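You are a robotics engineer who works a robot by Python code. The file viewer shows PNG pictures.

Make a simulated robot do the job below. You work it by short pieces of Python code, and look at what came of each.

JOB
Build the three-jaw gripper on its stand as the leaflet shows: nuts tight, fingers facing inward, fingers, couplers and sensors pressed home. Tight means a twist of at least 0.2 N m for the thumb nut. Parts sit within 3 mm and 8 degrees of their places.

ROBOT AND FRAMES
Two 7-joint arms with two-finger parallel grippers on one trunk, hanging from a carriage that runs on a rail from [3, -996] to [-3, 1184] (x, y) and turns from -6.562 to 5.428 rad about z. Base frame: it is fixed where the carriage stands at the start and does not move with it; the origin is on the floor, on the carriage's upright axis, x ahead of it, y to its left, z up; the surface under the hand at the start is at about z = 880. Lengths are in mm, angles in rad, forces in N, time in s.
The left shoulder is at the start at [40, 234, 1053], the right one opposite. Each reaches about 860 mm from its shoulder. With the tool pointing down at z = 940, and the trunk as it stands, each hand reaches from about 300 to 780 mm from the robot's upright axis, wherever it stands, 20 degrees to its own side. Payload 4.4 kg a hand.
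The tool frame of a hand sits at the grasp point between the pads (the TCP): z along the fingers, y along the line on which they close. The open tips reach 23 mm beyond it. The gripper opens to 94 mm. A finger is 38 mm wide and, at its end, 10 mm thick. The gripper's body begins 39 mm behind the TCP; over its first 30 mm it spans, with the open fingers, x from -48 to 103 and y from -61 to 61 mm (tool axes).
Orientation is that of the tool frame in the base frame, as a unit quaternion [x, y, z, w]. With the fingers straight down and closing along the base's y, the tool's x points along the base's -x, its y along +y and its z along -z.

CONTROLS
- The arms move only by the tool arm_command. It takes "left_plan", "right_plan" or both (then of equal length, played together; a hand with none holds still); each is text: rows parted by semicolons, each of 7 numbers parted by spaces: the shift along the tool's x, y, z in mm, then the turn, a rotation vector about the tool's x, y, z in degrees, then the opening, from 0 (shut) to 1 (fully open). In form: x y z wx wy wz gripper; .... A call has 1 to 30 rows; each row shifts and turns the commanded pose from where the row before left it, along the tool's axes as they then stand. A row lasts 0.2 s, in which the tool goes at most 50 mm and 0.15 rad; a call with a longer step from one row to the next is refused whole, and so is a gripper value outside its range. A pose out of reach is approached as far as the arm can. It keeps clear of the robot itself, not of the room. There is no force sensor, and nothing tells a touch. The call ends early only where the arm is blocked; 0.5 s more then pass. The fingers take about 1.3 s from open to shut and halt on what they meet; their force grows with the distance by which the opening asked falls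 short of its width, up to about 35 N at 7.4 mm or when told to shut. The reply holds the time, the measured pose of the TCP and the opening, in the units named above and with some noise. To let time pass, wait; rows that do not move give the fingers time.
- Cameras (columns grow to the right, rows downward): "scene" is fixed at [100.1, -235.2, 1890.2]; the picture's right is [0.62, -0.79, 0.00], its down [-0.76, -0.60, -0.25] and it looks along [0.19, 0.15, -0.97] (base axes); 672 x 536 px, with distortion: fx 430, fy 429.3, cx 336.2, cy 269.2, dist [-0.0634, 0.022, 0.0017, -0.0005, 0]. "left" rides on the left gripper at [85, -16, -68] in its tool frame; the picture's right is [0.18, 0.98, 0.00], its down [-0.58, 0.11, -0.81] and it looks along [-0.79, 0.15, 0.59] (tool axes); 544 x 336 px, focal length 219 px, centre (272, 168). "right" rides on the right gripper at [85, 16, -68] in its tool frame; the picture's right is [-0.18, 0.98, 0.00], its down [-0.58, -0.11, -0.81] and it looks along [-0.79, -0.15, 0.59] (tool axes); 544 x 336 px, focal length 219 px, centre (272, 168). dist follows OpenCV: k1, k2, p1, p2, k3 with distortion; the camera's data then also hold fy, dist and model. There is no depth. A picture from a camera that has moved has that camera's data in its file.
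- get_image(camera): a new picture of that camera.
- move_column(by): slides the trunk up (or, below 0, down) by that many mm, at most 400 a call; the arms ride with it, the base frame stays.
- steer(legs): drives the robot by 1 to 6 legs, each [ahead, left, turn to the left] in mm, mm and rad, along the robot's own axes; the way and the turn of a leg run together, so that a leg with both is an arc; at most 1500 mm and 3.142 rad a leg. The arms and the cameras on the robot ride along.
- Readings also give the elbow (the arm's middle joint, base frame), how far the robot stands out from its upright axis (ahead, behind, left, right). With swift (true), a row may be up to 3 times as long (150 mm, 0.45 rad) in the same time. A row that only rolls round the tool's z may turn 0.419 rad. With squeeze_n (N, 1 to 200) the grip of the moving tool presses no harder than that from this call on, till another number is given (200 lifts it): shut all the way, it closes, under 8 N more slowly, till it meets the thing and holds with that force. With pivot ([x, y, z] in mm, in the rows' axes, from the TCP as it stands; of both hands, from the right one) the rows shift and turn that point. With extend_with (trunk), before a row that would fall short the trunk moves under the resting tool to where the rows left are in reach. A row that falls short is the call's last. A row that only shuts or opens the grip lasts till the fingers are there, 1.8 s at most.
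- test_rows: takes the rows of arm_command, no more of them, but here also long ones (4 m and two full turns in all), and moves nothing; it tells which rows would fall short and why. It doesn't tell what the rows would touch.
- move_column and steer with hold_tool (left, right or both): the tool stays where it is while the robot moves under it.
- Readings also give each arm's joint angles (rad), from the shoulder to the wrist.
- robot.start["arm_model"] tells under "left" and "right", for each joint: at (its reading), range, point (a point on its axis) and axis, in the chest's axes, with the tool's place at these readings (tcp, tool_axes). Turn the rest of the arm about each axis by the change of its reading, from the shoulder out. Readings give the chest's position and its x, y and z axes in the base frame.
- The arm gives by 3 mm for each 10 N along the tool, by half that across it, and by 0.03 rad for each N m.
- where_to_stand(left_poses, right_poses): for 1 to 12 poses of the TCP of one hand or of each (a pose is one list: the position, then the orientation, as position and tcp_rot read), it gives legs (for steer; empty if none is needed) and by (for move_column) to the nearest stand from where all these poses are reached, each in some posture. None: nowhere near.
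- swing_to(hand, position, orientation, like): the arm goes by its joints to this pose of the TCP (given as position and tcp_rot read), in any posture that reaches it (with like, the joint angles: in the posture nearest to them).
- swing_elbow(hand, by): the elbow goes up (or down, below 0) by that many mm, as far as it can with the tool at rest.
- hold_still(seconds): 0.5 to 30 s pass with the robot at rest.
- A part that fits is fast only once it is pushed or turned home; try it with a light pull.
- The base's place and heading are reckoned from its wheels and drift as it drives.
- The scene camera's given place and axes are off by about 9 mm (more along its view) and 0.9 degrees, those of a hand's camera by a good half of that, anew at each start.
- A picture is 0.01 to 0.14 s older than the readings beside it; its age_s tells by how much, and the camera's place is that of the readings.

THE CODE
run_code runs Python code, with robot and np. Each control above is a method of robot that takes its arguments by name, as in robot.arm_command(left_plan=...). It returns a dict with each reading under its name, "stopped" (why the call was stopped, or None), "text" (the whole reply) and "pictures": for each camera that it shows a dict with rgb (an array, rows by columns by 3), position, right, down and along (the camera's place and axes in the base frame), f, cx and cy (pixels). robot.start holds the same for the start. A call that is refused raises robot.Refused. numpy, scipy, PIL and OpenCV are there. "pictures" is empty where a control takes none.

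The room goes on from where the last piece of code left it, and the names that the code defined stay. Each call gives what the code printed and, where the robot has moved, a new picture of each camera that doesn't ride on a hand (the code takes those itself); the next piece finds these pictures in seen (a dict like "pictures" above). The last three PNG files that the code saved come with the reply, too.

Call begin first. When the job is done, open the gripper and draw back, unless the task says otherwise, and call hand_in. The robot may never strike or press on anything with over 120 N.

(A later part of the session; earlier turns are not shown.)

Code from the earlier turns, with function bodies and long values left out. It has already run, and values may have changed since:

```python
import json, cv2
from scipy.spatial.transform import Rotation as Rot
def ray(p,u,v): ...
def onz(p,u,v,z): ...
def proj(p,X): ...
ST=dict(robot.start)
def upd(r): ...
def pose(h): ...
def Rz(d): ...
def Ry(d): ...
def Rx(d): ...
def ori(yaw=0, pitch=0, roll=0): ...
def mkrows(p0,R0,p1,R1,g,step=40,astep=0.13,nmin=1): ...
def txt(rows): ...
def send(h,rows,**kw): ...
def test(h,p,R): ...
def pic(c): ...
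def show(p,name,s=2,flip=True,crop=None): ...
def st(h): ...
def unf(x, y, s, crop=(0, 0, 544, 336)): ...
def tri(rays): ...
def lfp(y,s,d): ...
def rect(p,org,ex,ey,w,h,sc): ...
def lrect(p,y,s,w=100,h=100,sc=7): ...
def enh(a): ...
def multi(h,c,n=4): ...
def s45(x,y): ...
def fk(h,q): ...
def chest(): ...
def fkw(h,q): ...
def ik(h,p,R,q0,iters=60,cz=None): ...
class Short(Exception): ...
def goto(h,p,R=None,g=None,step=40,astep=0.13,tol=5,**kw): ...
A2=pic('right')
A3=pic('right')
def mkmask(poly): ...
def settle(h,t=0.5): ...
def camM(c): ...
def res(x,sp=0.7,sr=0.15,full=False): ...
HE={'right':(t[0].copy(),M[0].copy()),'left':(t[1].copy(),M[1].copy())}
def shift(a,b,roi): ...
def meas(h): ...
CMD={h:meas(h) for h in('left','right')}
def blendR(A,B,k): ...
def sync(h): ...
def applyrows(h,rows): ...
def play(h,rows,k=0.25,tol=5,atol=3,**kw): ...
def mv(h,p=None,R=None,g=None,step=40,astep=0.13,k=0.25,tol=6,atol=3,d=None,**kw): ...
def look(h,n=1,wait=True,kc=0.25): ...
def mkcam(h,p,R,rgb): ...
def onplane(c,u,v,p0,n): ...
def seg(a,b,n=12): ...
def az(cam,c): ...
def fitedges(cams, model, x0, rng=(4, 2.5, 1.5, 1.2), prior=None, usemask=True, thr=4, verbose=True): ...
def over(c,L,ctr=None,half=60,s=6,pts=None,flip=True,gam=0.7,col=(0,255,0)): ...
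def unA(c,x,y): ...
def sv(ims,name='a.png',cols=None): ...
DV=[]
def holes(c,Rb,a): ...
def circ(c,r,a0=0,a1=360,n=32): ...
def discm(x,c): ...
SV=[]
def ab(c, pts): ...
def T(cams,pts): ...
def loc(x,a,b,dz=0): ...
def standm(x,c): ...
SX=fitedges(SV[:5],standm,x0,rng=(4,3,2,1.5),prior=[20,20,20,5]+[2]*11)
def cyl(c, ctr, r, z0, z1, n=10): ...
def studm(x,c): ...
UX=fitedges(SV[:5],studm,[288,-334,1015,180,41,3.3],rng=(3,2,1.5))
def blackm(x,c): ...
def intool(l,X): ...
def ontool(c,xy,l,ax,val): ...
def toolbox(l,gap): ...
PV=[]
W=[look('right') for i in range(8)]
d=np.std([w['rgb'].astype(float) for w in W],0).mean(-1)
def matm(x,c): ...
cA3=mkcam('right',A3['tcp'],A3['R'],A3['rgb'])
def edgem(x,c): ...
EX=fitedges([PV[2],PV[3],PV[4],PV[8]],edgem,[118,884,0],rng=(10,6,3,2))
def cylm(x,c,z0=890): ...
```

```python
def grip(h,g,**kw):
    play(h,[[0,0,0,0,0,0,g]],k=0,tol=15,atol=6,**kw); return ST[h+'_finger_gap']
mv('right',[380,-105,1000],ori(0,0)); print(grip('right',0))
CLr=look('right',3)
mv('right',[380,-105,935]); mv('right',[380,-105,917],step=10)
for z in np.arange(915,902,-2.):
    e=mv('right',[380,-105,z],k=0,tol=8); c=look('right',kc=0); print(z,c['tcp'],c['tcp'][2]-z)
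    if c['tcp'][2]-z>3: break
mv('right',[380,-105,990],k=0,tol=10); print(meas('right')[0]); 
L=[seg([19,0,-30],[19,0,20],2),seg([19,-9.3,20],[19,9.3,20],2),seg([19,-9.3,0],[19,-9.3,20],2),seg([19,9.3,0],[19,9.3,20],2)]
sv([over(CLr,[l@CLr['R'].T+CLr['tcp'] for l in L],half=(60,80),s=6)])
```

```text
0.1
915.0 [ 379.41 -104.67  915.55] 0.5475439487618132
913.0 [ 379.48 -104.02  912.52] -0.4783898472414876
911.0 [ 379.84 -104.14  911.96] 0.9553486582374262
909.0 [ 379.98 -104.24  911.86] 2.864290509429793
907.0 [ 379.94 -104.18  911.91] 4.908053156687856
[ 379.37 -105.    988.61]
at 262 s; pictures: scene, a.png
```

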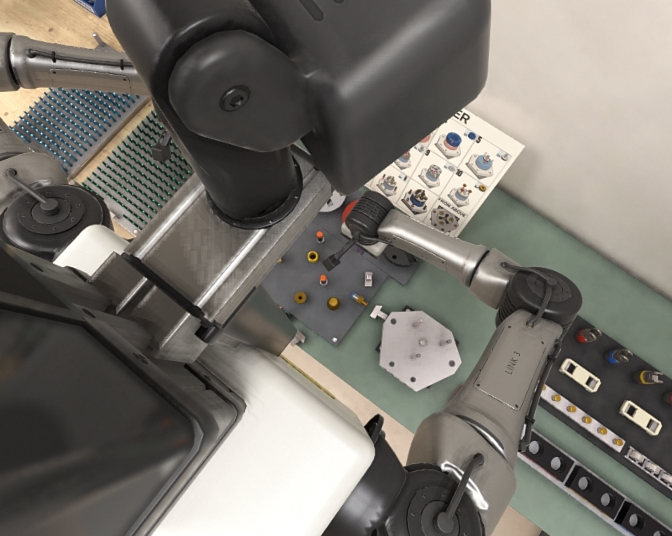

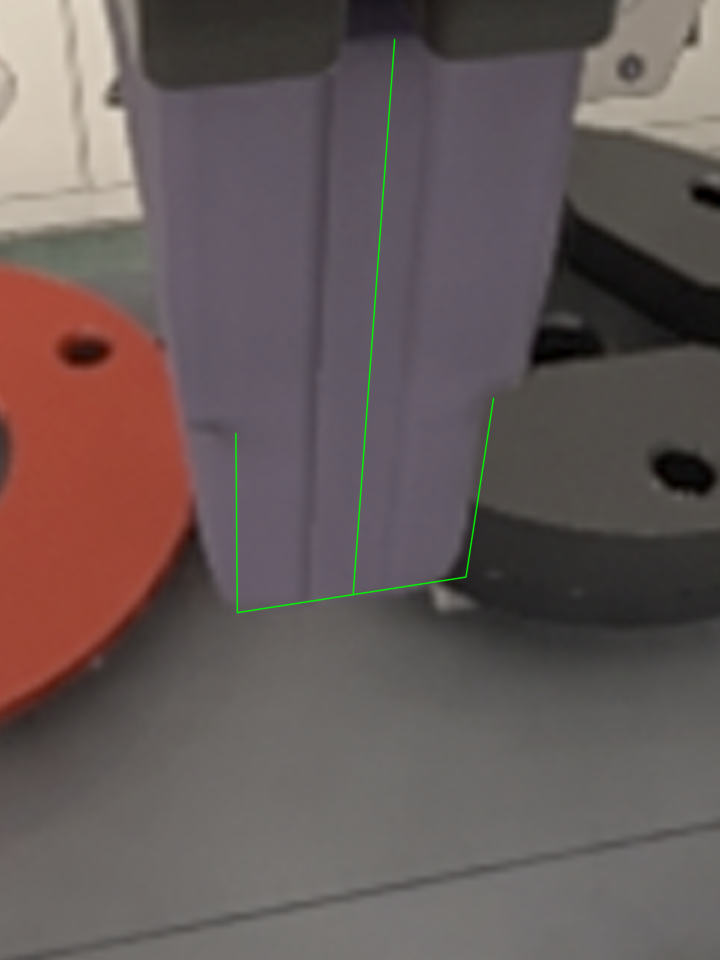

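```python
HE['right'][0][1]=19.6
def boxpts(x0,x1,y0,y1,z0,z1): return np.array([[x,y,z] for x in(x0,x1) for y in(y0,y1) for z in(z0,z1)],float)
def gripboxes(gap):
    B=[boxpts(-24.5,24.5,-54,54,-64,-38.5),boxpts(-29,29,-54,54,-110,-63)]
    for s in(1,-1): B+=[boxpts(-19.3,19.3,s*(gap/2-.3),s*(gap/2+10),0,21),boxpts(-19.3,19.3,s*(gap/2-.3),s*(gap/2+13.3),-30,1),boxpts(-20,20,s*(gap/2+3),s*(gap/2+15),-42,-29)]
    return B
def addhull(m,c,P):
    uv=proj(c,P); cv2.fillConvexPoly(m,cv2.convexHull(uv.round().astype(np.int32)),0)
def setmask(c,gap=None):
    m=np.ones((336,544),np.uint8)
    for b in gripboxes(c['gap'] if gap is None else gap): addhull(m,c,b@c['R'].T+c['tcp'])
    c['mask']=cv2.erode(m,np.ones((3,3),np.uint8)); return c
_look=look
def look(h,n=2,wait=True,kc=0.25): return setmask(_look(h,n,wait,kc))
def tw(c,L): return [l@c['R'].T+c['tcp'] for l in L]
def tips(gap,z=23): return [np.array([[-19,s*gap/2,z],[19,s*gap/2,z],[19,s*(gap/2+10),z],[-19,s*(gap/2+10),z],[-19,s*gap/2,z]],float) for s in(1,-1)]
def foot(p,R,gap,z):
    out=[]
    for l in tips(gap):
        q=l@R.T+p; q[:,2]=z; out.append(q)
    return out
def tilt(L,x):
    c=np.array(x[:3]); Rt=Rot.from_rotvec(np.radians([x[4],x[5],0])).as_matrix()
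    return [(l-c)@Rt.T+c for l in L]
def ringm(bore,hr=4.37):
    def m(x,c): return tilt([circ(x[:3],52.2,n=120),circ(x[:3],bore,n=60)]+[circ(hh,hr,n=24) for hh in holes(x,41,x[3])],x)
    return m
redm=ringm(21.27)
RX=np.array([455.5,-52.8,904.6,180.4,0,0])
mv('right',[470,-53,1000],ori(-90,0),g=0.555); V1=look('right')
mv('right',[486.5,-53,945]); V2=look('right'); st('right')
RX=fitedges([V1,V2],redm,RX,rng=(4,2.5,1.5),prior=[5,5,1,3,.1,.1])
for v in (V1,V2): fitedges([v],redm,RX,rng=(3,1.5),prior=[5,5,.1,3,.1,.1])
sv([over(c,redm(RX,c)+foot(V2['tcp'],V2['R'],V2['gap'],904.6),ctr=RX[:3],half=(110,90),s=3.5) for c in (V1,V2)])
```

```text
right [484.8 -53.2 944.7] z [ 0.  0. -1.] y [ 1. -0.  0.] gap 52.5 q [0.911, -0.068, -1.571, 0.981, -2.162, 1.255, -0.433] el [334.0, -317.9, 1223.0]
fit [455.66 -53.98 904.36 180.02  -1.41   0.79] n 434 mad 0.24
fit [455.57 -54.04 904.36 180.15  -1.4    0.78] n 217 mad 0.23
fit [455.73 -53.97 904.36 180.03  -1.4    0.8 ] n 223 mad 0.26
at 267 s; pictures: scene, a.png
```

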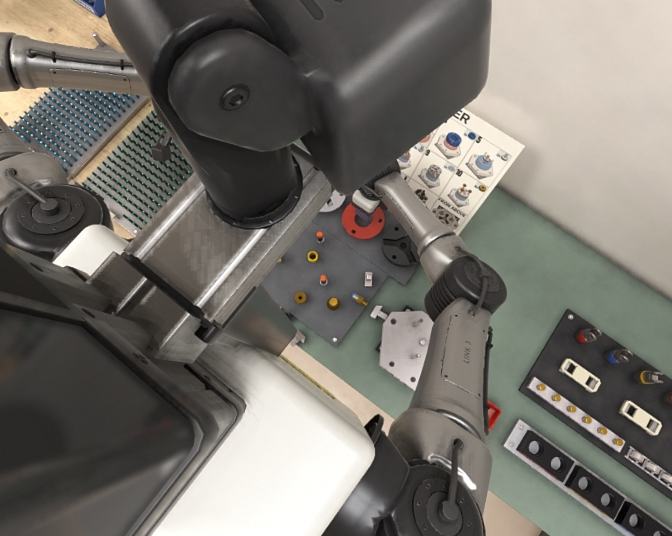

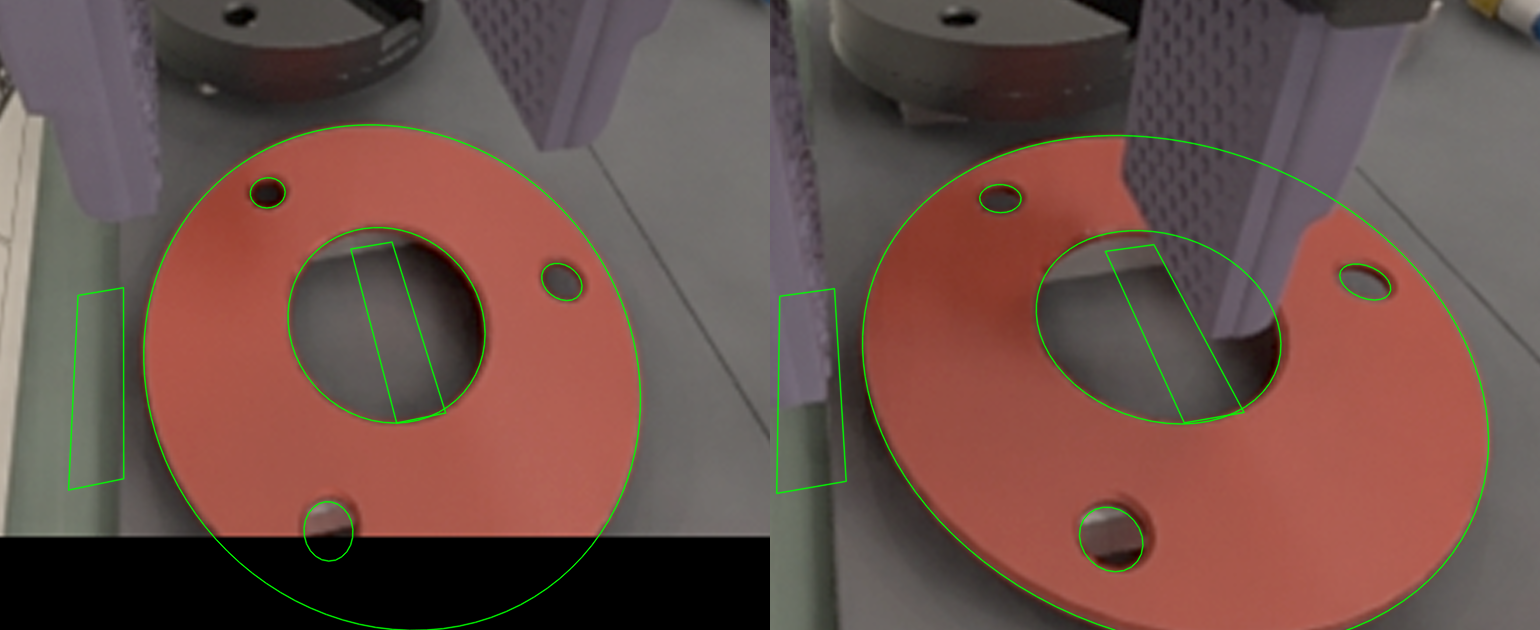

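```python
def fitp(cams,model,x0,free,**kw):
    x0=np.array(x0,float); free=list(free)
    def m(y,c):
        x=x0.copy(); x[free]=y; return model(x,c)
    v=kw.pop('verbose',True)
    y=fitedges(cams,m,x0[free],verbose=False,**kw); x=x0.copy(); x[free]=y
    if v: print('fit',x)
    return x
def thinm(bore,hr=4.37):
    # x: cx cy ztop ang tx ty thick Rout bore hr
    def m(x,c):
        L=[]; dz=np.array([0,0,-x[6]]); C=np.array(x[:3]); a=az(c,C); D=np.linalg.norm(c['position'][:2]-C[:2]); b=np.degrees(np.arccos(min(52.2/D,.999)))
        L.append(circ(C,x[7],a+b+3,a+360-b-3,80)); L.append(circ(C+dz,x[7],a-b*.85,a+b*.85,30))
        for hh,r,n in [(C,x[8],30)]+[(q,x[9],10) for q in holes(x,41,x[3])]:
            a=az(c,hh); L.append(circ(hh,r,a-75,a+75,n)); L.append(circ(hh+dz,r,a+115,a+245,n))
        return tilt(L,x)
    return m
redm=thinm(21.3)
RX=fitp([V1,V2],redm,[455.6,-53.5,905,180.3,0,0,2.5,52.2,21.3,4.5],[0,1,2,3,6,7,8,9],rng=(3,2,1.5))
fitp([V1,V2],redm,RX,[0,1,2,3,4,5],rng=(2,1.5))
fitp(DV,redm,RX,[0,1,2,3],rng=(3,2,1.5))
sv([over(c,redm(RX,c)+foot(V2['tcp'],V2['R'],V2['gap'],904.6),ctr=RX[:3],half=(110,90),s=3.5) for c in (V1,V2)])
```

```text
fit [455.5  -54.36 905.   180.03   0.     0.     3.31  52.19  22.12   5.01]
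fit [455.41 -54.44 904.8  180.11  -0.43   0.13   3.31  52.19  22.12   5.01]
fit [455.89 -52.8  905.17 180.51   0.     0.     3.31  52.19  22.12   5.01]
at 267 s; pictures: a.png
```

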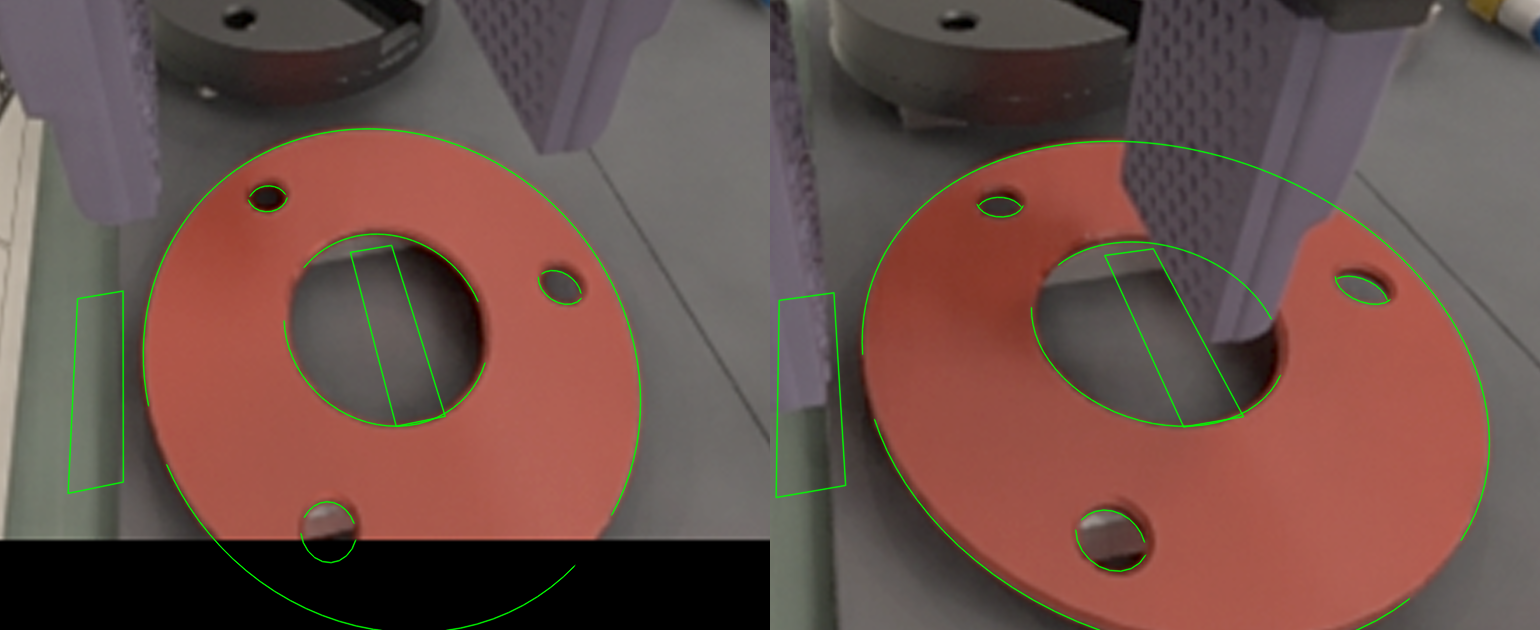

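```python
YV=[]
for yw in(-90,-135,-180,-215,-160,-110,-45,0,30,60,10,-60):
    mv('right',np.array([455.5,-53.5,985])+Rz(yw)@[-8,0,0],ori(yw,0),g=1); YV.append(look('right'))
rows=[];rhs=[]
for c in YV:
    x=fitp([c],redm,RX,[0,1,2,3],rng=(4,2.5,1.5),verbose=False); print(x[:4],c['R'][:2,0])
    rows.append(np.c_[np.eye(2),-c['R'][:2,:2]]); rhs.append(x[:2])
s=np.linalg.lstsq(np.vstack(rows),np.concatenate(rhs),rcond=None)[0]; print(s,(np.vstack(rows)@s-np.concatenate(rhs)).std()); st('right')
```

```text
[455.72 -54.42 905.43 180.32] [0. 1.]
[455.36 -53.78 904.75 180.29] [0.7  0.71]
[454.72 -53.09 905.19 180.18] [1. 0.]
[454.48 -53.23 904.65 180.63] [ 0.82 -0.57]
[454.76 -53.14 904.37 180.16] [0.94 0.34]
[454.63 -54.07 905.64 180.46] [0.34 0.94]
[455.6  -53.87 904.62 180.44] [-0.71  0.71]
[455.47 -54.27 904.51 180.16] [-1.  0.]
[455.92 -53.48 904.57 180.03] [-0.87 -0.5 ]
[456.33 -53.07 904.86 179.83] [-0.5  -0.87]
[456.18 -53.49 904.48 180.28] [-0.98 -0.18]
[455.4  -54.6  904.82 180.64] [-0.5   0.87]
[455.39 -53.57   0.61   0.25] 0.31592990278313465
right [450.4 -47.9 984.7] z [-0.01  0.   -1.  ] y [ 0.87  0.5  -0.01] gap 93.7 q [0.997, 0.0, -1.67, 1.239, -2.094, 1.312, -0.764] el [354.6, -344.4, 1244.6]
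at 294 s; pictures: scene
```

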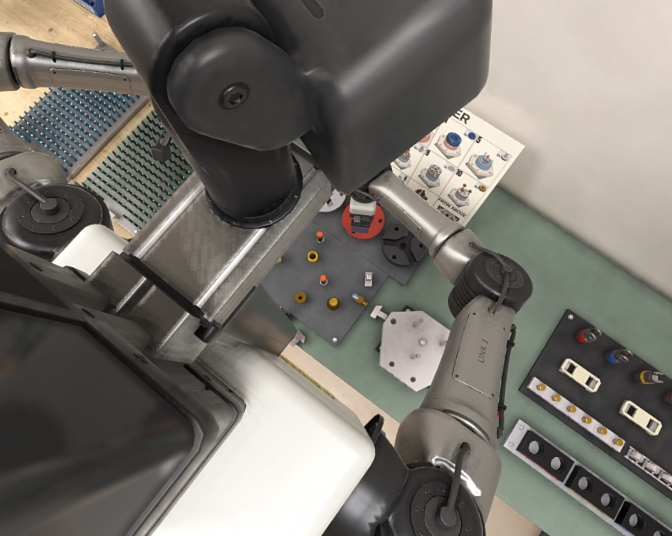

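```python
HE['right'][0][:2]+=[0.6,0.2]
RX[:4]=[455.4,-53.55,904.85,180.3]
P=np.array([455.4+31.6,-53.55,0])
mv('right',P+[0,0,970],ori(-90,0),g=0.57); mv('right',P+[0,0,933],step=20)
for i in range(3):
    c=look('right'); x=fitp([c],redm,RX,[0,1,3],rng=(3,1.5),verbose=False); e=x[:2]+[31.6,0]-c['tcp'][:2]; print(e,c['tcp'],c['gap'])
    if abs(e[1])<0.9 and abs(e[0])<1.5: break
    mv('right',d=[e[0]*.8,e[1]*.8,0],k=0)
print(mv('right',d=[0,0,920.5-CMD['right'][0][2]],step=6,k=0))
c1=look('right')
print(grip('right',0,squeeze_n=25)); c2=look('right')
mv('right',d=[0,0,12],step=6,k=0); c3=look('right'); print(c3['gap'])
x=fitp([c3],redm,RX+[0,0,12,0,0,0,0,0,0,0],[0,1,2,3,4,5],rng=(5,3,1.5)); print(intool(c3,x[:3]))
sv([over(c1,None,ctr=RX[:3],half=(130,90),s=2.8),over(c3,redm(x,c3),ctr=x[:3],half=(130,90),s=2.8)])
```

```text
[-1.16  0.02] [488.43 -53.53 934.22] 53.5
[-1.1   0.07 -0.5 ]
39.3
39.3
fit [455.62 -53.95 916.38 180.15  -0.46  -0.02   3.31  52.19  22.12   5.01]
[ -0.28 -31.65  16.01]
at 309 s; pictures: scene, a.png
```

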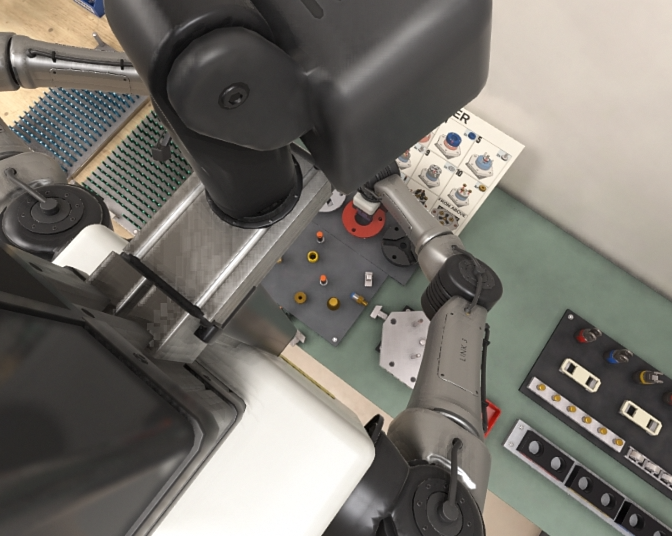

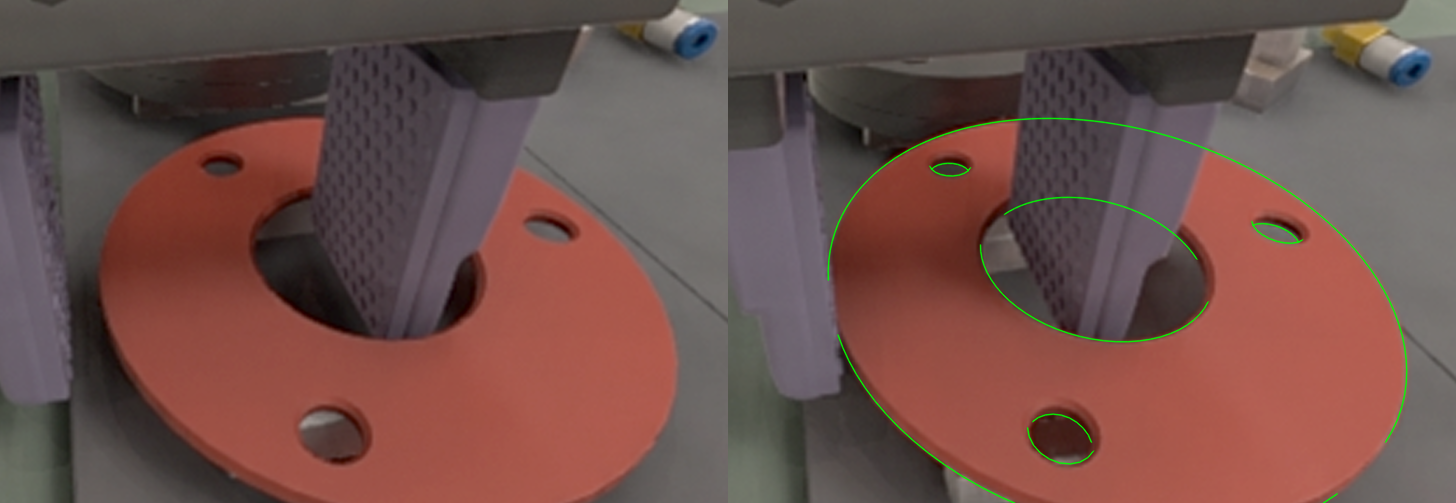

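```python
def recam(c): return setmask(mkcam(c['h'],c['tcp'],c['R'],c['rgb']),c['gap'])|{'gap':c['gap']}
SV=[recam(c) for c in SV]
SX=fitp(SV[:5],standm,SX,range(15),rng=(2,1.5)); UX=fitp(SV[:5],studm,UX,range(6),rng=(2,1.5))
def discmask(c,x,th):
    m=c['mask'].copy(); addhull(m,c,np.vstack(tilt([circ(x[:3],54),circ(np.array(x[:3])-[0,0,th],54)],x))); return dict(c,mask=m)
def predict(c,xin,x0,dang):
    x=np.array(x0,float); x[:3]=c['tcp']+c['R']@xin; x[3]=dang+yawof(c['R']); return x
def yawof(R): return np.degrees(np.arctan2(-R[0,1],R[1,1]))
xin=intool(c3,x[:3]); dang=x[3]-yawof(c3['R']); print(dang)
mv('right',[487,-54,1075],step=30); mv('right',[400,-200,1085],step=30); mv('right',[286.5+31.6,-334.6,1075],step=30); mv('right',[286.5+31.6,-334.6,1046],step=15)
c=look('right'); x=fitp([c],redm,predict(c,xin,RX,dang),[0,1,2,3,4,5],rng=(3,1.5)); print(intool(c,x[:3]))
s=fitp([discmask(c,x,3)],standm,SX,[0,1,3],rng=(3,2,1.5))
sv([over(c,redm(x,c)+standm(s,c)+studm(UX,c),ctr=(272,110),half=(200,115),s=3.8)])
```

```text
fit [ 285.75 -335.    937.      0.29   77.88    6.24   78.37   28.17    5.37   58.55   40.35   15.35   94.17   95.19   48.07]
fit [ 286.29 -334.88 1016.7   180.2    41.11    3.84]
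270.1466968292524
fit [ 287.07 -335.42 1030.17  180.3    -0.24    0.05    3.31   52.19   22.12    5.01]
[ -0.67 -31.89  16.57]
fit [ 285.55 -333.94  937.      0.75   77.88    6.24   78.37   28.17    5.37   58.55   40.35   15.35   94.17   95.19   48.07]
at 320 s; pictures: scene, a.png
```

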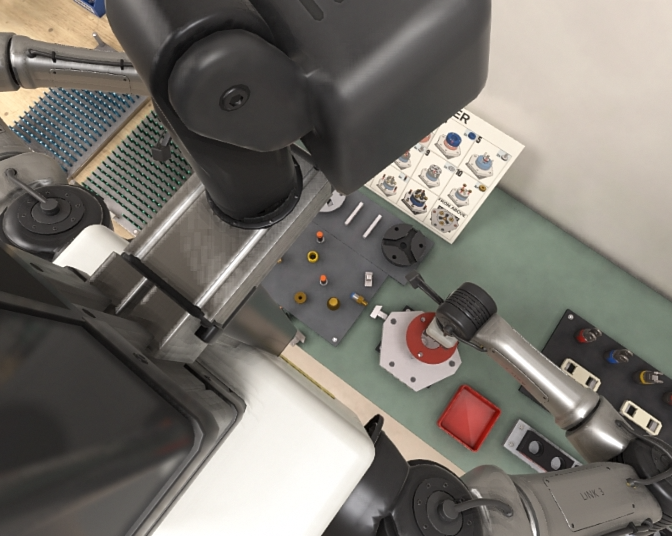

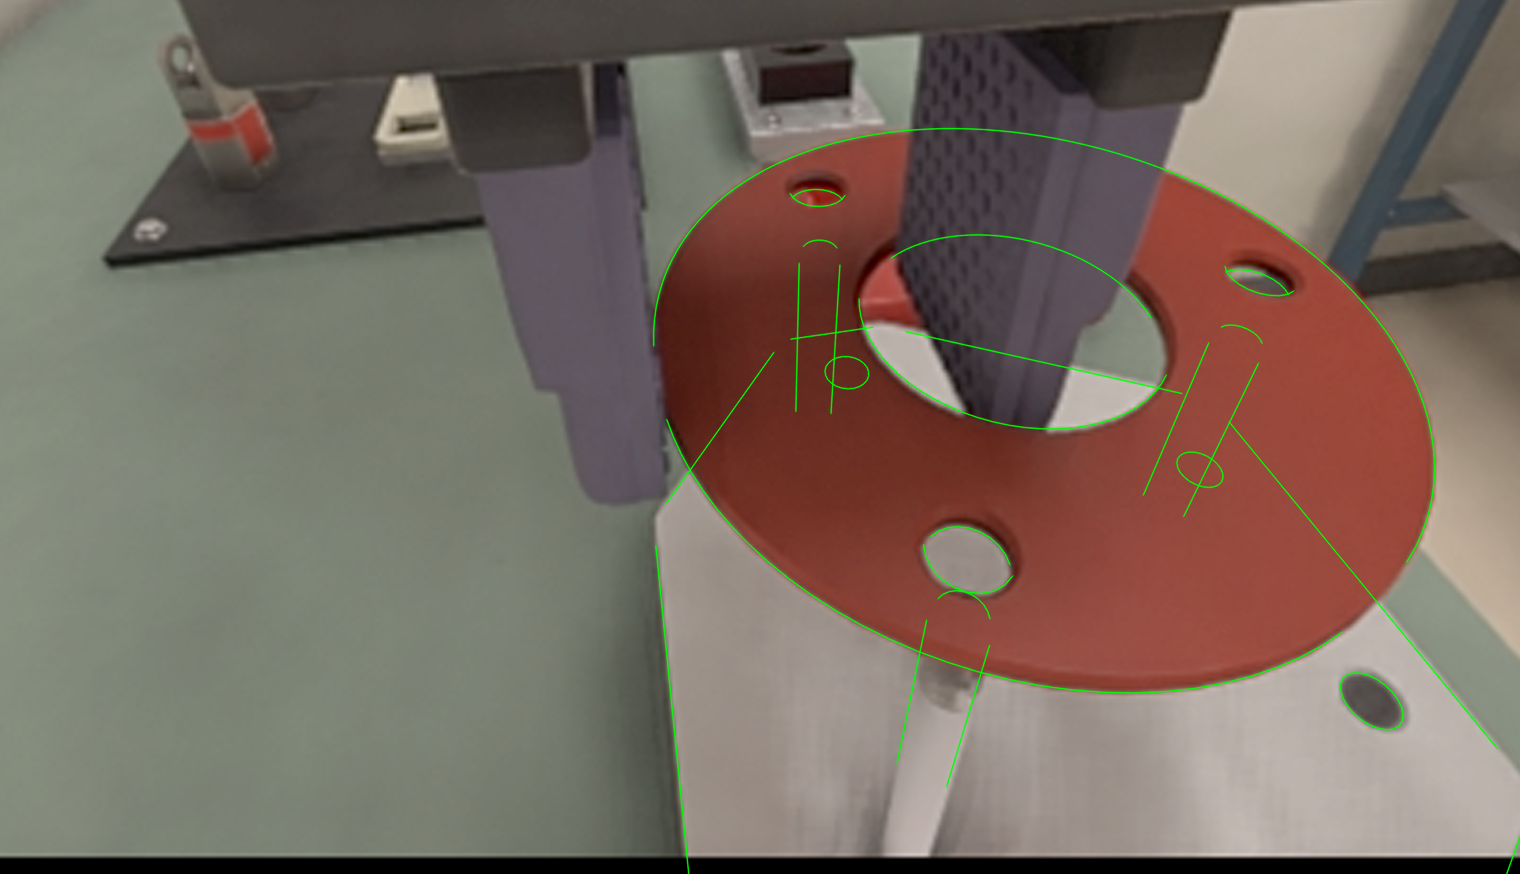

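```python
SC=np.array([286.2,-334.9]); SX[:2]=SC-[0.2,0]; UX[:2]=SC; SX[3]=0.25; UX[3]=180.25
xin=intool(c,x[:3])
def chk(h,model,X0,th,name='a.png'):
    global xin
    c=look(h); x=fitp([c],model,predict(c,xin,X0,dang),[0,1,2,3,4,5],rng=(3,1.5),verbose=False)
    s=fitp([discmask(c,x,th)],standm,SX,[0,1],rng=(3,2,1.5),verbose=False)
    print('disc',x[:6],'in',intool(c,x[:3]),'stand',s[:2],'tcp-cmd',c['tcp']-CMD[h][0])
    u=UX.copy(); u[:2]=s[:2]+[.2,0]
    return c,x,s,over(c,model(x,c)+studm(u,c),ctr=x[:3]-[0,0,10],half=(125,90),s=3.2)
mv('right',d=[-1.1,1.0,-8],k=0); c,x,s,i1=chk('right',redm,RX,3)
e=(s[:2]+SC)/2-x[:2]; print(e)
if np.linalg.norm(e)<1.3:
    mv('right',d=[e[0]*.5,e[1]*.5,-7],k=0,step=4); c,x,s,i2=chk('right',redm,RX,3); sv([i1,i2])
else: sv([i1])
```

```text
disc [ 286.19 -333.76 1021.41  180.26   -0.19    0.02] in [ -0.69 -31.91  16.58] stand [ 286.2  -334.44] tcp-cmd [0.75 0.64 0.01]
[ 0.02 -0.9 ]
disc [ 286.2  -334.99 1014.7   181.12   -0.23    0.03] in [ -0.67 -31.92  16.58] stand [ 285.34 -334.49] tcp-cmd [ 0.78 -0.14  0.28]
at 328 s; pictures: scene, a.png
```

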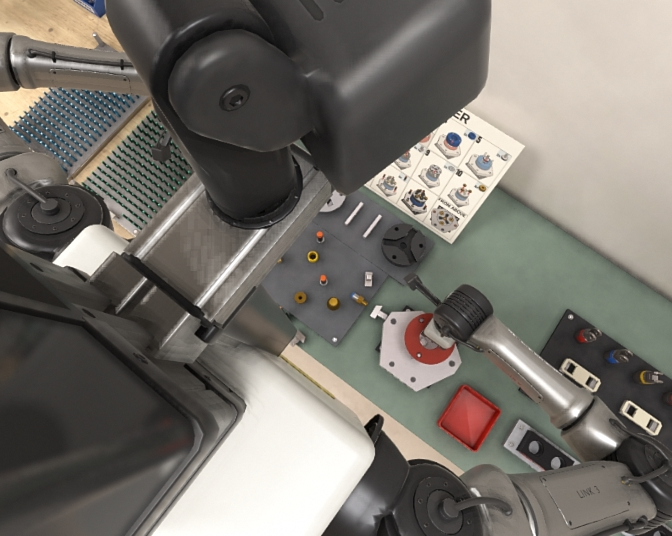

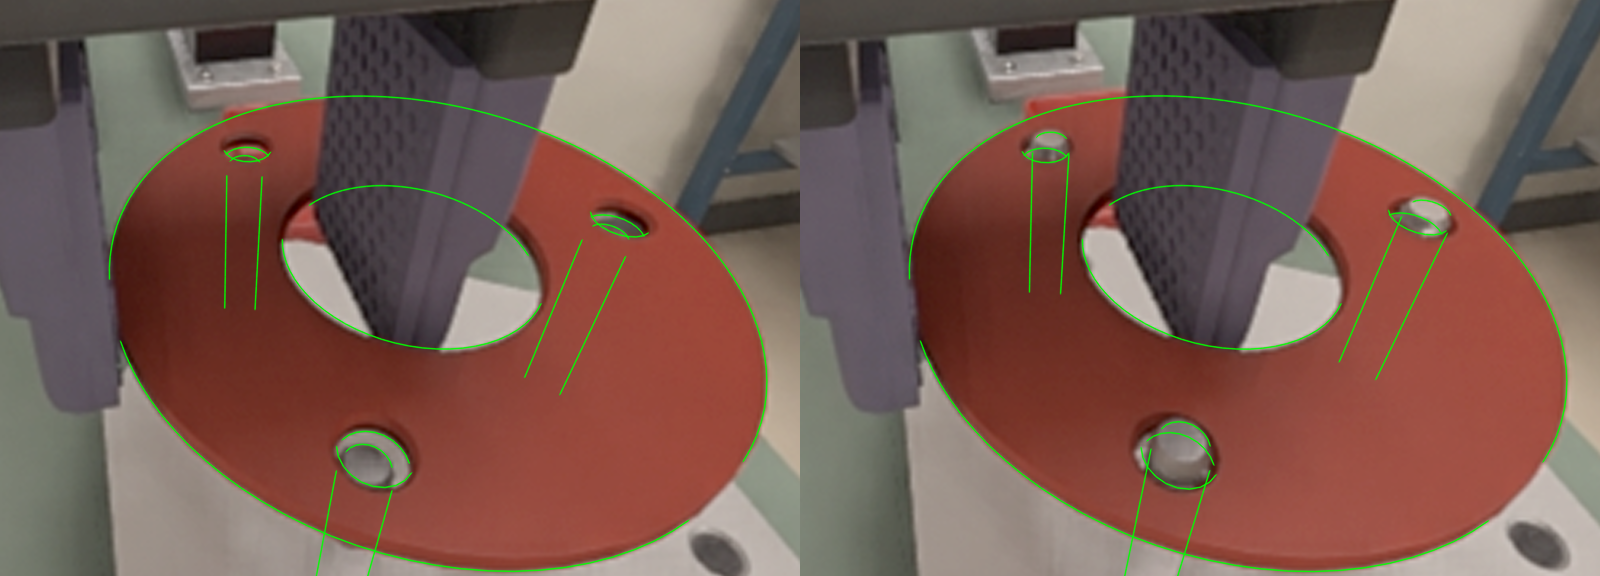

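```python
mv('right',d=[0,0,995-CMD['right'][0][2]],step=6,k=0); c,x,s,i1=chk('right',redm,RX,3)
mv('right',d=[0,0,971.5-CMD['right'][0][2]],step=5,k=0); c,x,s,i2=chk('right',redm,RX,3)
print(grip('right',0.55)); mv('right',d=[0,0,85],step=15,k=0)
mv('right',[288,-325,1065],ori(-90,-10),g=0.7); c=look('right')
x=fitp([c],redm,[286,-335,940,180]+list(RX[4:]),[0,1,2,3,4,5],rng=(3,1.5))
sv([i1,i2]); sv([over(c,redm(x,c),half=(90,80),s=5)],'b.png')
```

```text
disc [ 285.88 -334.76  978.67  180.12   -0.34    0.12] in [ -0.7  -31.93  16.68] stand [ 285.97 -334.89] tcp-cmd [0.47 0.19 0.48]
disc [ 286.25 -334.73  955.29  180.04   -0.21    0.02] in [ -0.65 -31.96  16.75] stand [ 286.27 -335.3 ] tcp-cmd [0.86 0.1  0.68]
51.3
fit [ 286.18 -334.66  939.62  180.19    0.55    0.14    3.31   52.19   22.12    5.01]
at 343 s; pictures: scene, a.png, b.png
```

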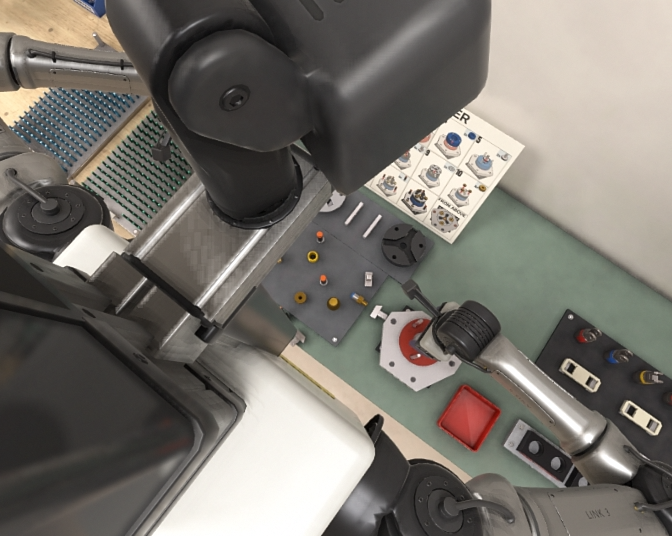

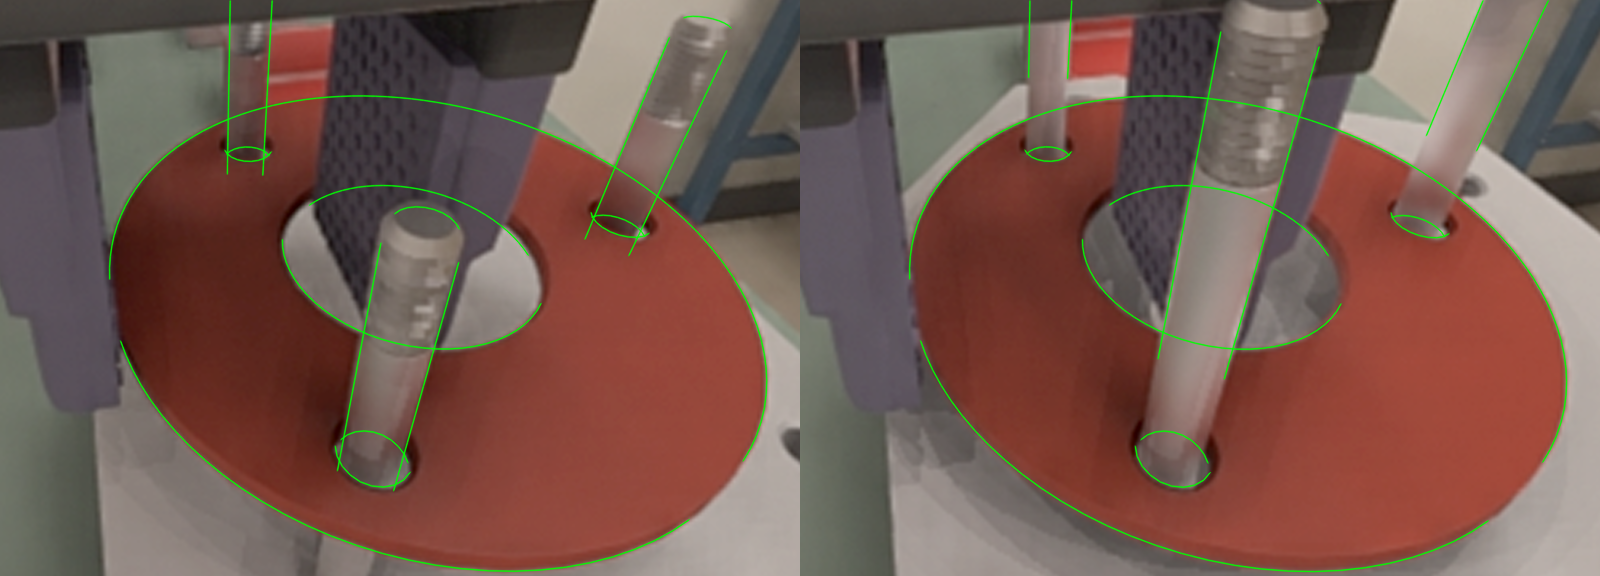

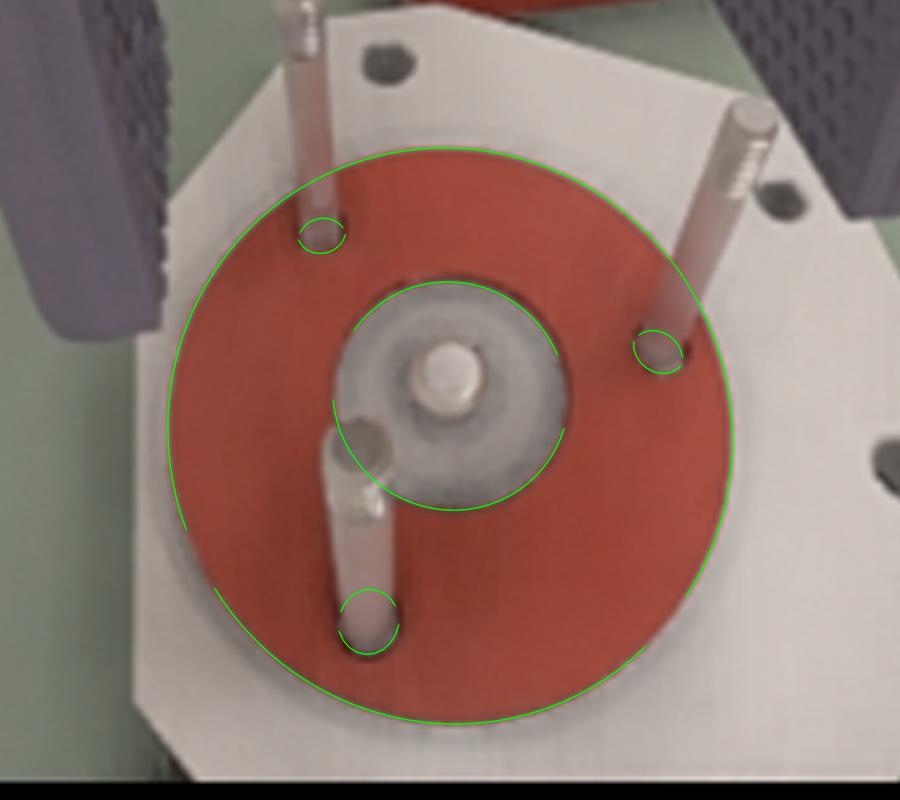

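```python
def bossm(x,c):
    a=az(c,x); return [circ(x[:3],x[3],n=20),circ([x[0],x[1],937],x[4],a-70,a+70,14)]
BX=fitp(SV[:3],bossm,[286.2,-334.9,943,5.3,7],range(5),rng=(2,1.5),thr=2)
def springm(x,c):
    a=az(c,x); return [circ([x[0],x[1],x[2]-1],x[3],a+100,a+260,20),circ([x[0],x[1],889.5],x[3],a-70,a+70,14)]+cyl(c,x,x[3],892,x[2]-2,6)
mv('right',[300,-150,1070],ori(-45,0),g=0.5); mv('right',[300,-12,990],ori(0,0)); s1=look('right'); mv('right',[303,-12,960],ori(0,0),step=20); s2=look('right')
PV=[recam(c) for c in PV]
GX=fitp([s1,s2,PV[6],PV[7],PV[8],PV[0]],springm,[307,-11.6,905,12],range(4),rng=(3,2,1.5))
sv([over(c,springm(GX,c),half=30,s=8) for c in (s1,s2,PV[7])]+[over(c,bossm(BX,c),half=30,s=8) for c in SV[:3]],cols=3)
```

```text
Traceback (most recent call last):
  File "code25", line 16, in fitedges
    L=model(x,c)
  File "code39", line 5, in m
    x=x0.copy(); x[free]=y; return model(x,c)
                                   ~~~~~^^^^^
  File "code45", line 3, in bossm
    a=az(c,x); return [circ(x[:3],x[3],n=20),circ([x[0],x[1],937],x[4],a-70,a+70,14)]
  File "code25", line 8, in az
    d=cam['position']-np.array(c); return np.degrees(np.arctan2(d[1],d[0]))
      ~~~~~~~~~~~~~~~^~~~~~~~~~~~
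ValueError: operands could not be broadcast together with shapes (3,) (5,)
at 343 s; pictures: none, as the robot has not moved
```

```python
def az(cam,c): return np.degrees(np.arctan2(cam['position'][1]-c[1],cam['position'][0]-c[0]))
BX=fitp(SV[:3],bossm,[286.2,-334.9,943,5.3,7],range(5),rng=(2,1.5),thr=2)
def springm(x,c):
    a=az(c,x); return [circ([x[0],x[1],x[2]-1],x[3],a+100,a+260,20),circ([x[0],x[1],889.5],x[3],a-70,a+70,14)]+cyl(c,x,x[3],892,x[2]-2,6)
mv('right',[300,-150,1070],ori(-45,0),g=0.5); mv('right',[300,-12,990],ori(0,0)); s1=look('right'); mv('right',[303,-12,975],ori(0,0),step=20); s2=look('right')
PV=[recam(c) for c in PV]
GX=fitp([s1,s2,PV[6],PV[7],PV[8],PV[0]],springm,[307,-11.6,905,12],range(4),rng=(3,2,1.5))
sv([over(c,springm(GX,c),half=30,s=8) for c in (s1,s2,PV[7])]+[over(c,bossm(BX,c),half=30,s=8) for c in SV[:3]],cols=3)
print('se1',T([PV[0],PV[6],PV[7]],[(40,212),(230,843),(868,823)]))
```

```text
fit [ 285.44 -334.68  945.15    5.55    6.79]
fit [305.5  -12.4  907.71  11.6 ]
se1 (array([350.06,  -1.84, 944.97]), [0.27514820132655105, 0.17348426940436773, 0.4039701167145574])
at 348 s; pictures: scene, a.png
```

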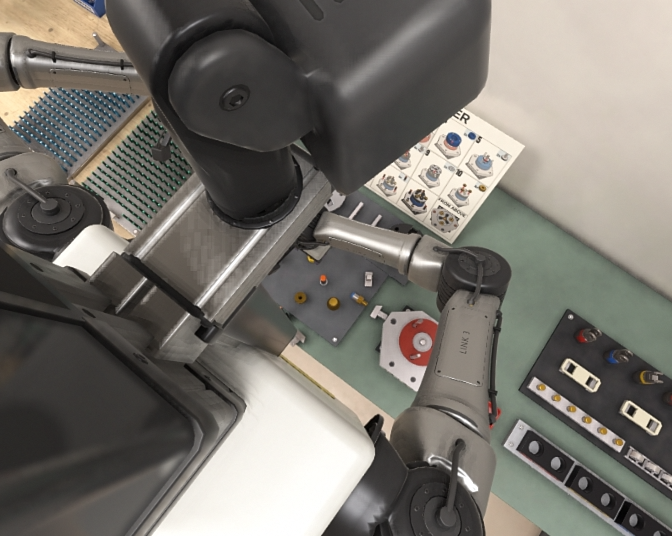

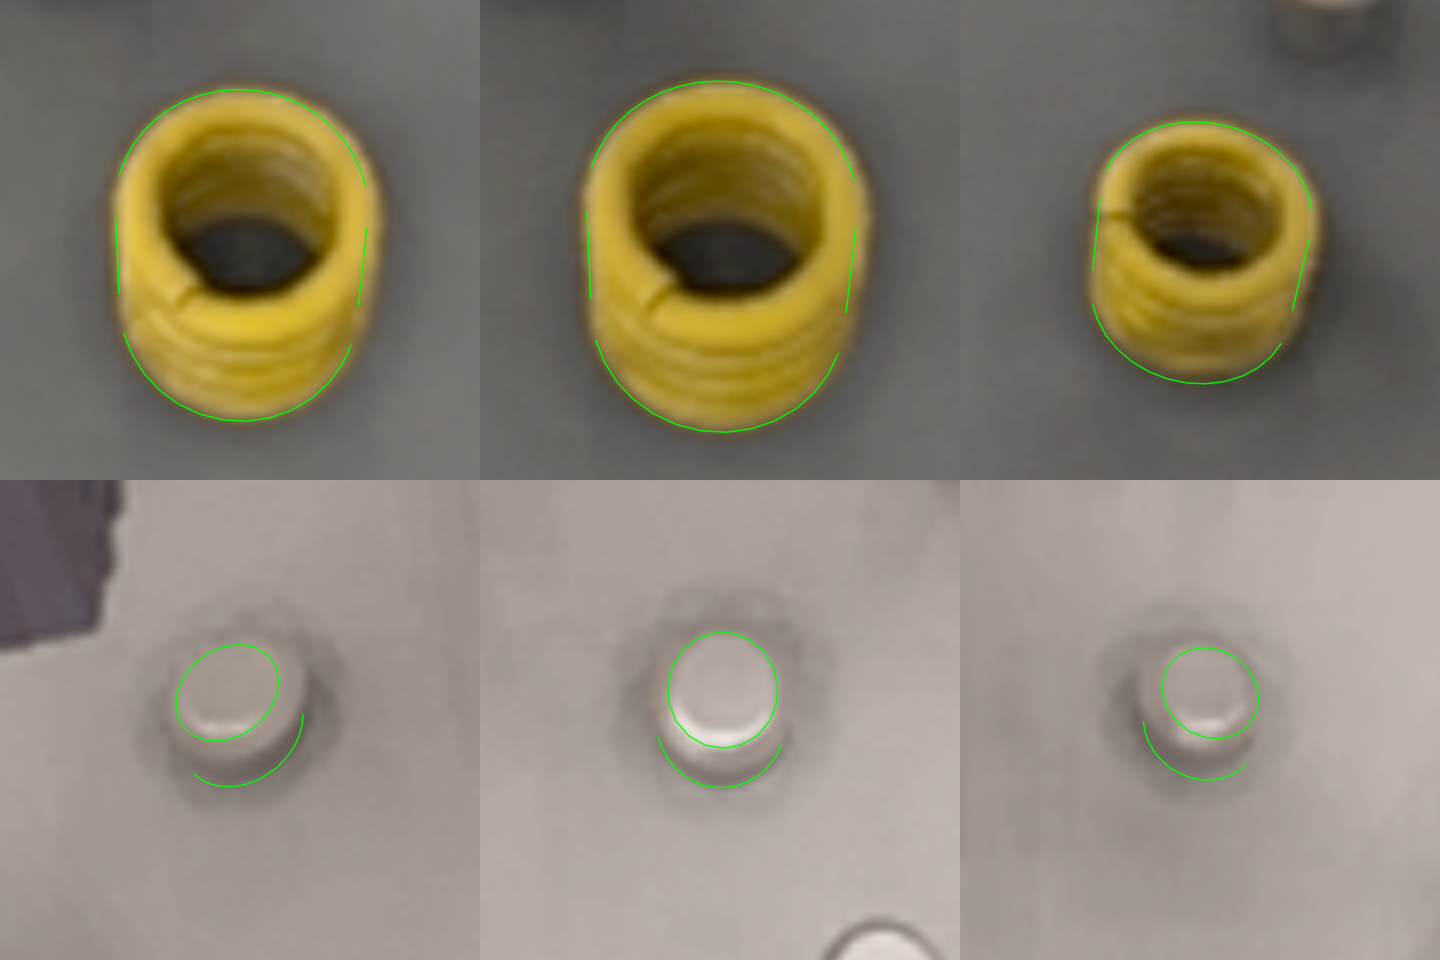

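```python
def springm(x,c):
    a=az(c,x); zb=x[2]-x[4]
    return [circ([x[0],x[1],x[2]-1.3],x[3],a+100,a+260,20),circ([x[0],x[1],zb+1.3],x[3],a-70,a+70,14),circ([x[0],x[1],x[2]-1],x[5],a-70,a+70,14)]+cyl(c,x,x[3],zb+3,x[2]-2,6)
GX=fitp([s1,s2,PV[6],PV[7],PV[8],PV[0]],springm,[305.5,-12.4,907,12,18.5,8.7],range(6),rng=(2,1.5))
mv('right',[GX[0],GX[1],945],ori(0,0),g=0.4); c=look('right'); x=fitp([c],springm,GX,[0,1],rng=(3,1.5)); print(c['tcp'])
e=x[:2]-c['tcp'][:2]
mv('right',d=[e[0]*.7,e[1]*.7,923.3-CMD['right'][0][2]],k=0,step=8); c1=look('right'); print(c1['tcp'])
print(grip('right',0,squeeze_n=15)); mv('right',d=[0,0,15],k=0,step=8); c2=look('right')
x=fitp([c2],springm,GX+[0,0,15,0,0,0],[0,1,2],rng=(3,1.5)); xin=intool(c2,x[:3]); print(xin,c2['gap'])
sv([over(c1,springm(GX,c1),half=45,s=8),over(c2,springm(x,c2),half=45,s=8)])
```

```text
fit [304.86 -12.66 907.95  12.07  16.37   8.6 ]
fit [304.31 -12.7  907.95  12.07  16.37   8.6 ]
[305.15 -13.48 946.45]
[304.36 -12.26 923.17]
22.9
fit [304.64 -11.23 922.39  12.07  16.37   8.6 ]
[-0.36  0.59 16.48] 22.9
at 354 s; pictures: scene, a.png
```

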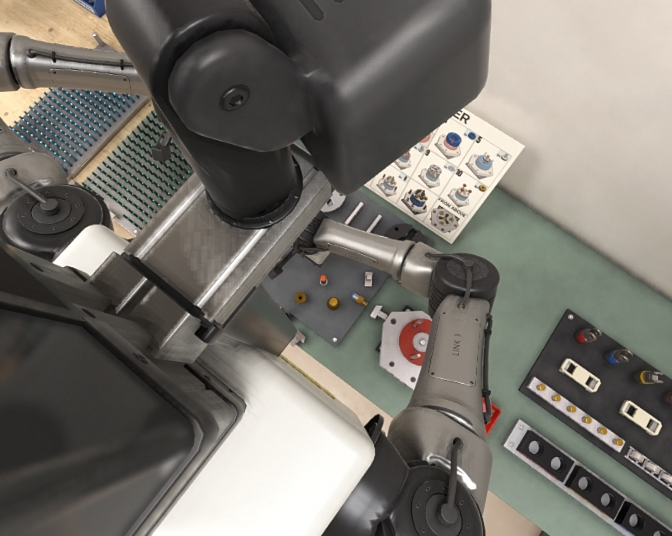

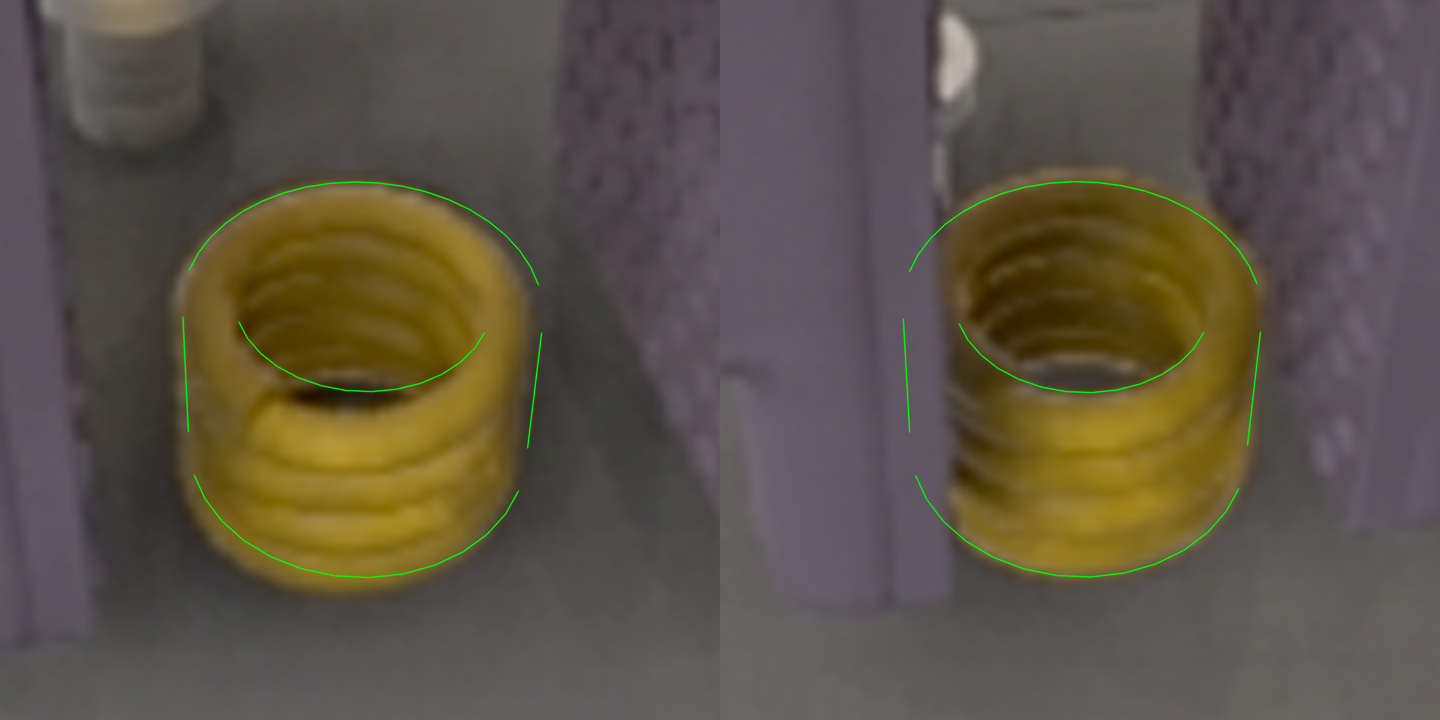

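```python
mv('right',d=[0,0,60],step=20); mv('right',[300,-150,1085],ori(-45,0),step=30); 
R=ori(-90,0); P=np.r_[SC,1075]-R@[xin[0],xin[1]-.3,0]
mv('right',P,R,step=30); mv('right',np.r_[P[:2],1020],step=15); mv('right',np.r_[P[:2],992],step=10)
def seen_stand(c):
    return fitp([c],lambda x,c: redm(x,c)[:4],[286.2,-334.7,940,180.2]+list(RX[4:]),[0,1],rng=(3,1.5),verbose=False)[:2]
c=look('right'); x=fitp([c],springm,np.r_[c['tcp']+c['R']@xin,GX[3:]],[0,1],rng=(3,1.5)); s=seen_stand(c); print(s,intool(c,x[:3]))
u=UX.copy(); u[:2]=s
sv([over(c,springm(x,c)+bossm(np.r_[s,945,5.5,7],c)+studm(u,c),ctr=(290,130),half=(120,90),s=5)])
```

```text
fit [ 286.15 -334.83  975.53   12.07   16.37    8.6 ]
[ 286.13 -335.18] [-1.16  0.27 16.48]
Traceback (most recent call last):
  File "code48", line 9, in <module>
    sv([over(c,springm(x,c)+bossm(np.r_[s,945,5.5,7],c)+studm(u,c),ctr=(290,130),half=(120,90),s=5)])
        ~~~~^^^^^^^^^^^^^^^^^^^^^^^^^^^^^^^^^^^^^^^^^^^^^^^^^^^^^^^^^^^^^^^^^^^^^^^^^^^^^^^^^^^^^^^
  File "code25", line 46, in over
    im=cv2.warpAffine(((c['rgb']/255.)**gam*255).astype(np.uint8),A,(int(2*hw*s),int(2*hh*s)),flags=cv2.INTER_CUBIC)
cv2.error: OpenCV(4.12.0) /io/opencv/modules/imgproc/src/imgwarp.cpp:2729: error: (-215:Assertion failed) (M0.type() == CV_32F || M0.type() == CV_64F) && M0.rows == 2 && M0.cols == 3 in function 'warpAffine'
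at 361 s; pictures: scene
```

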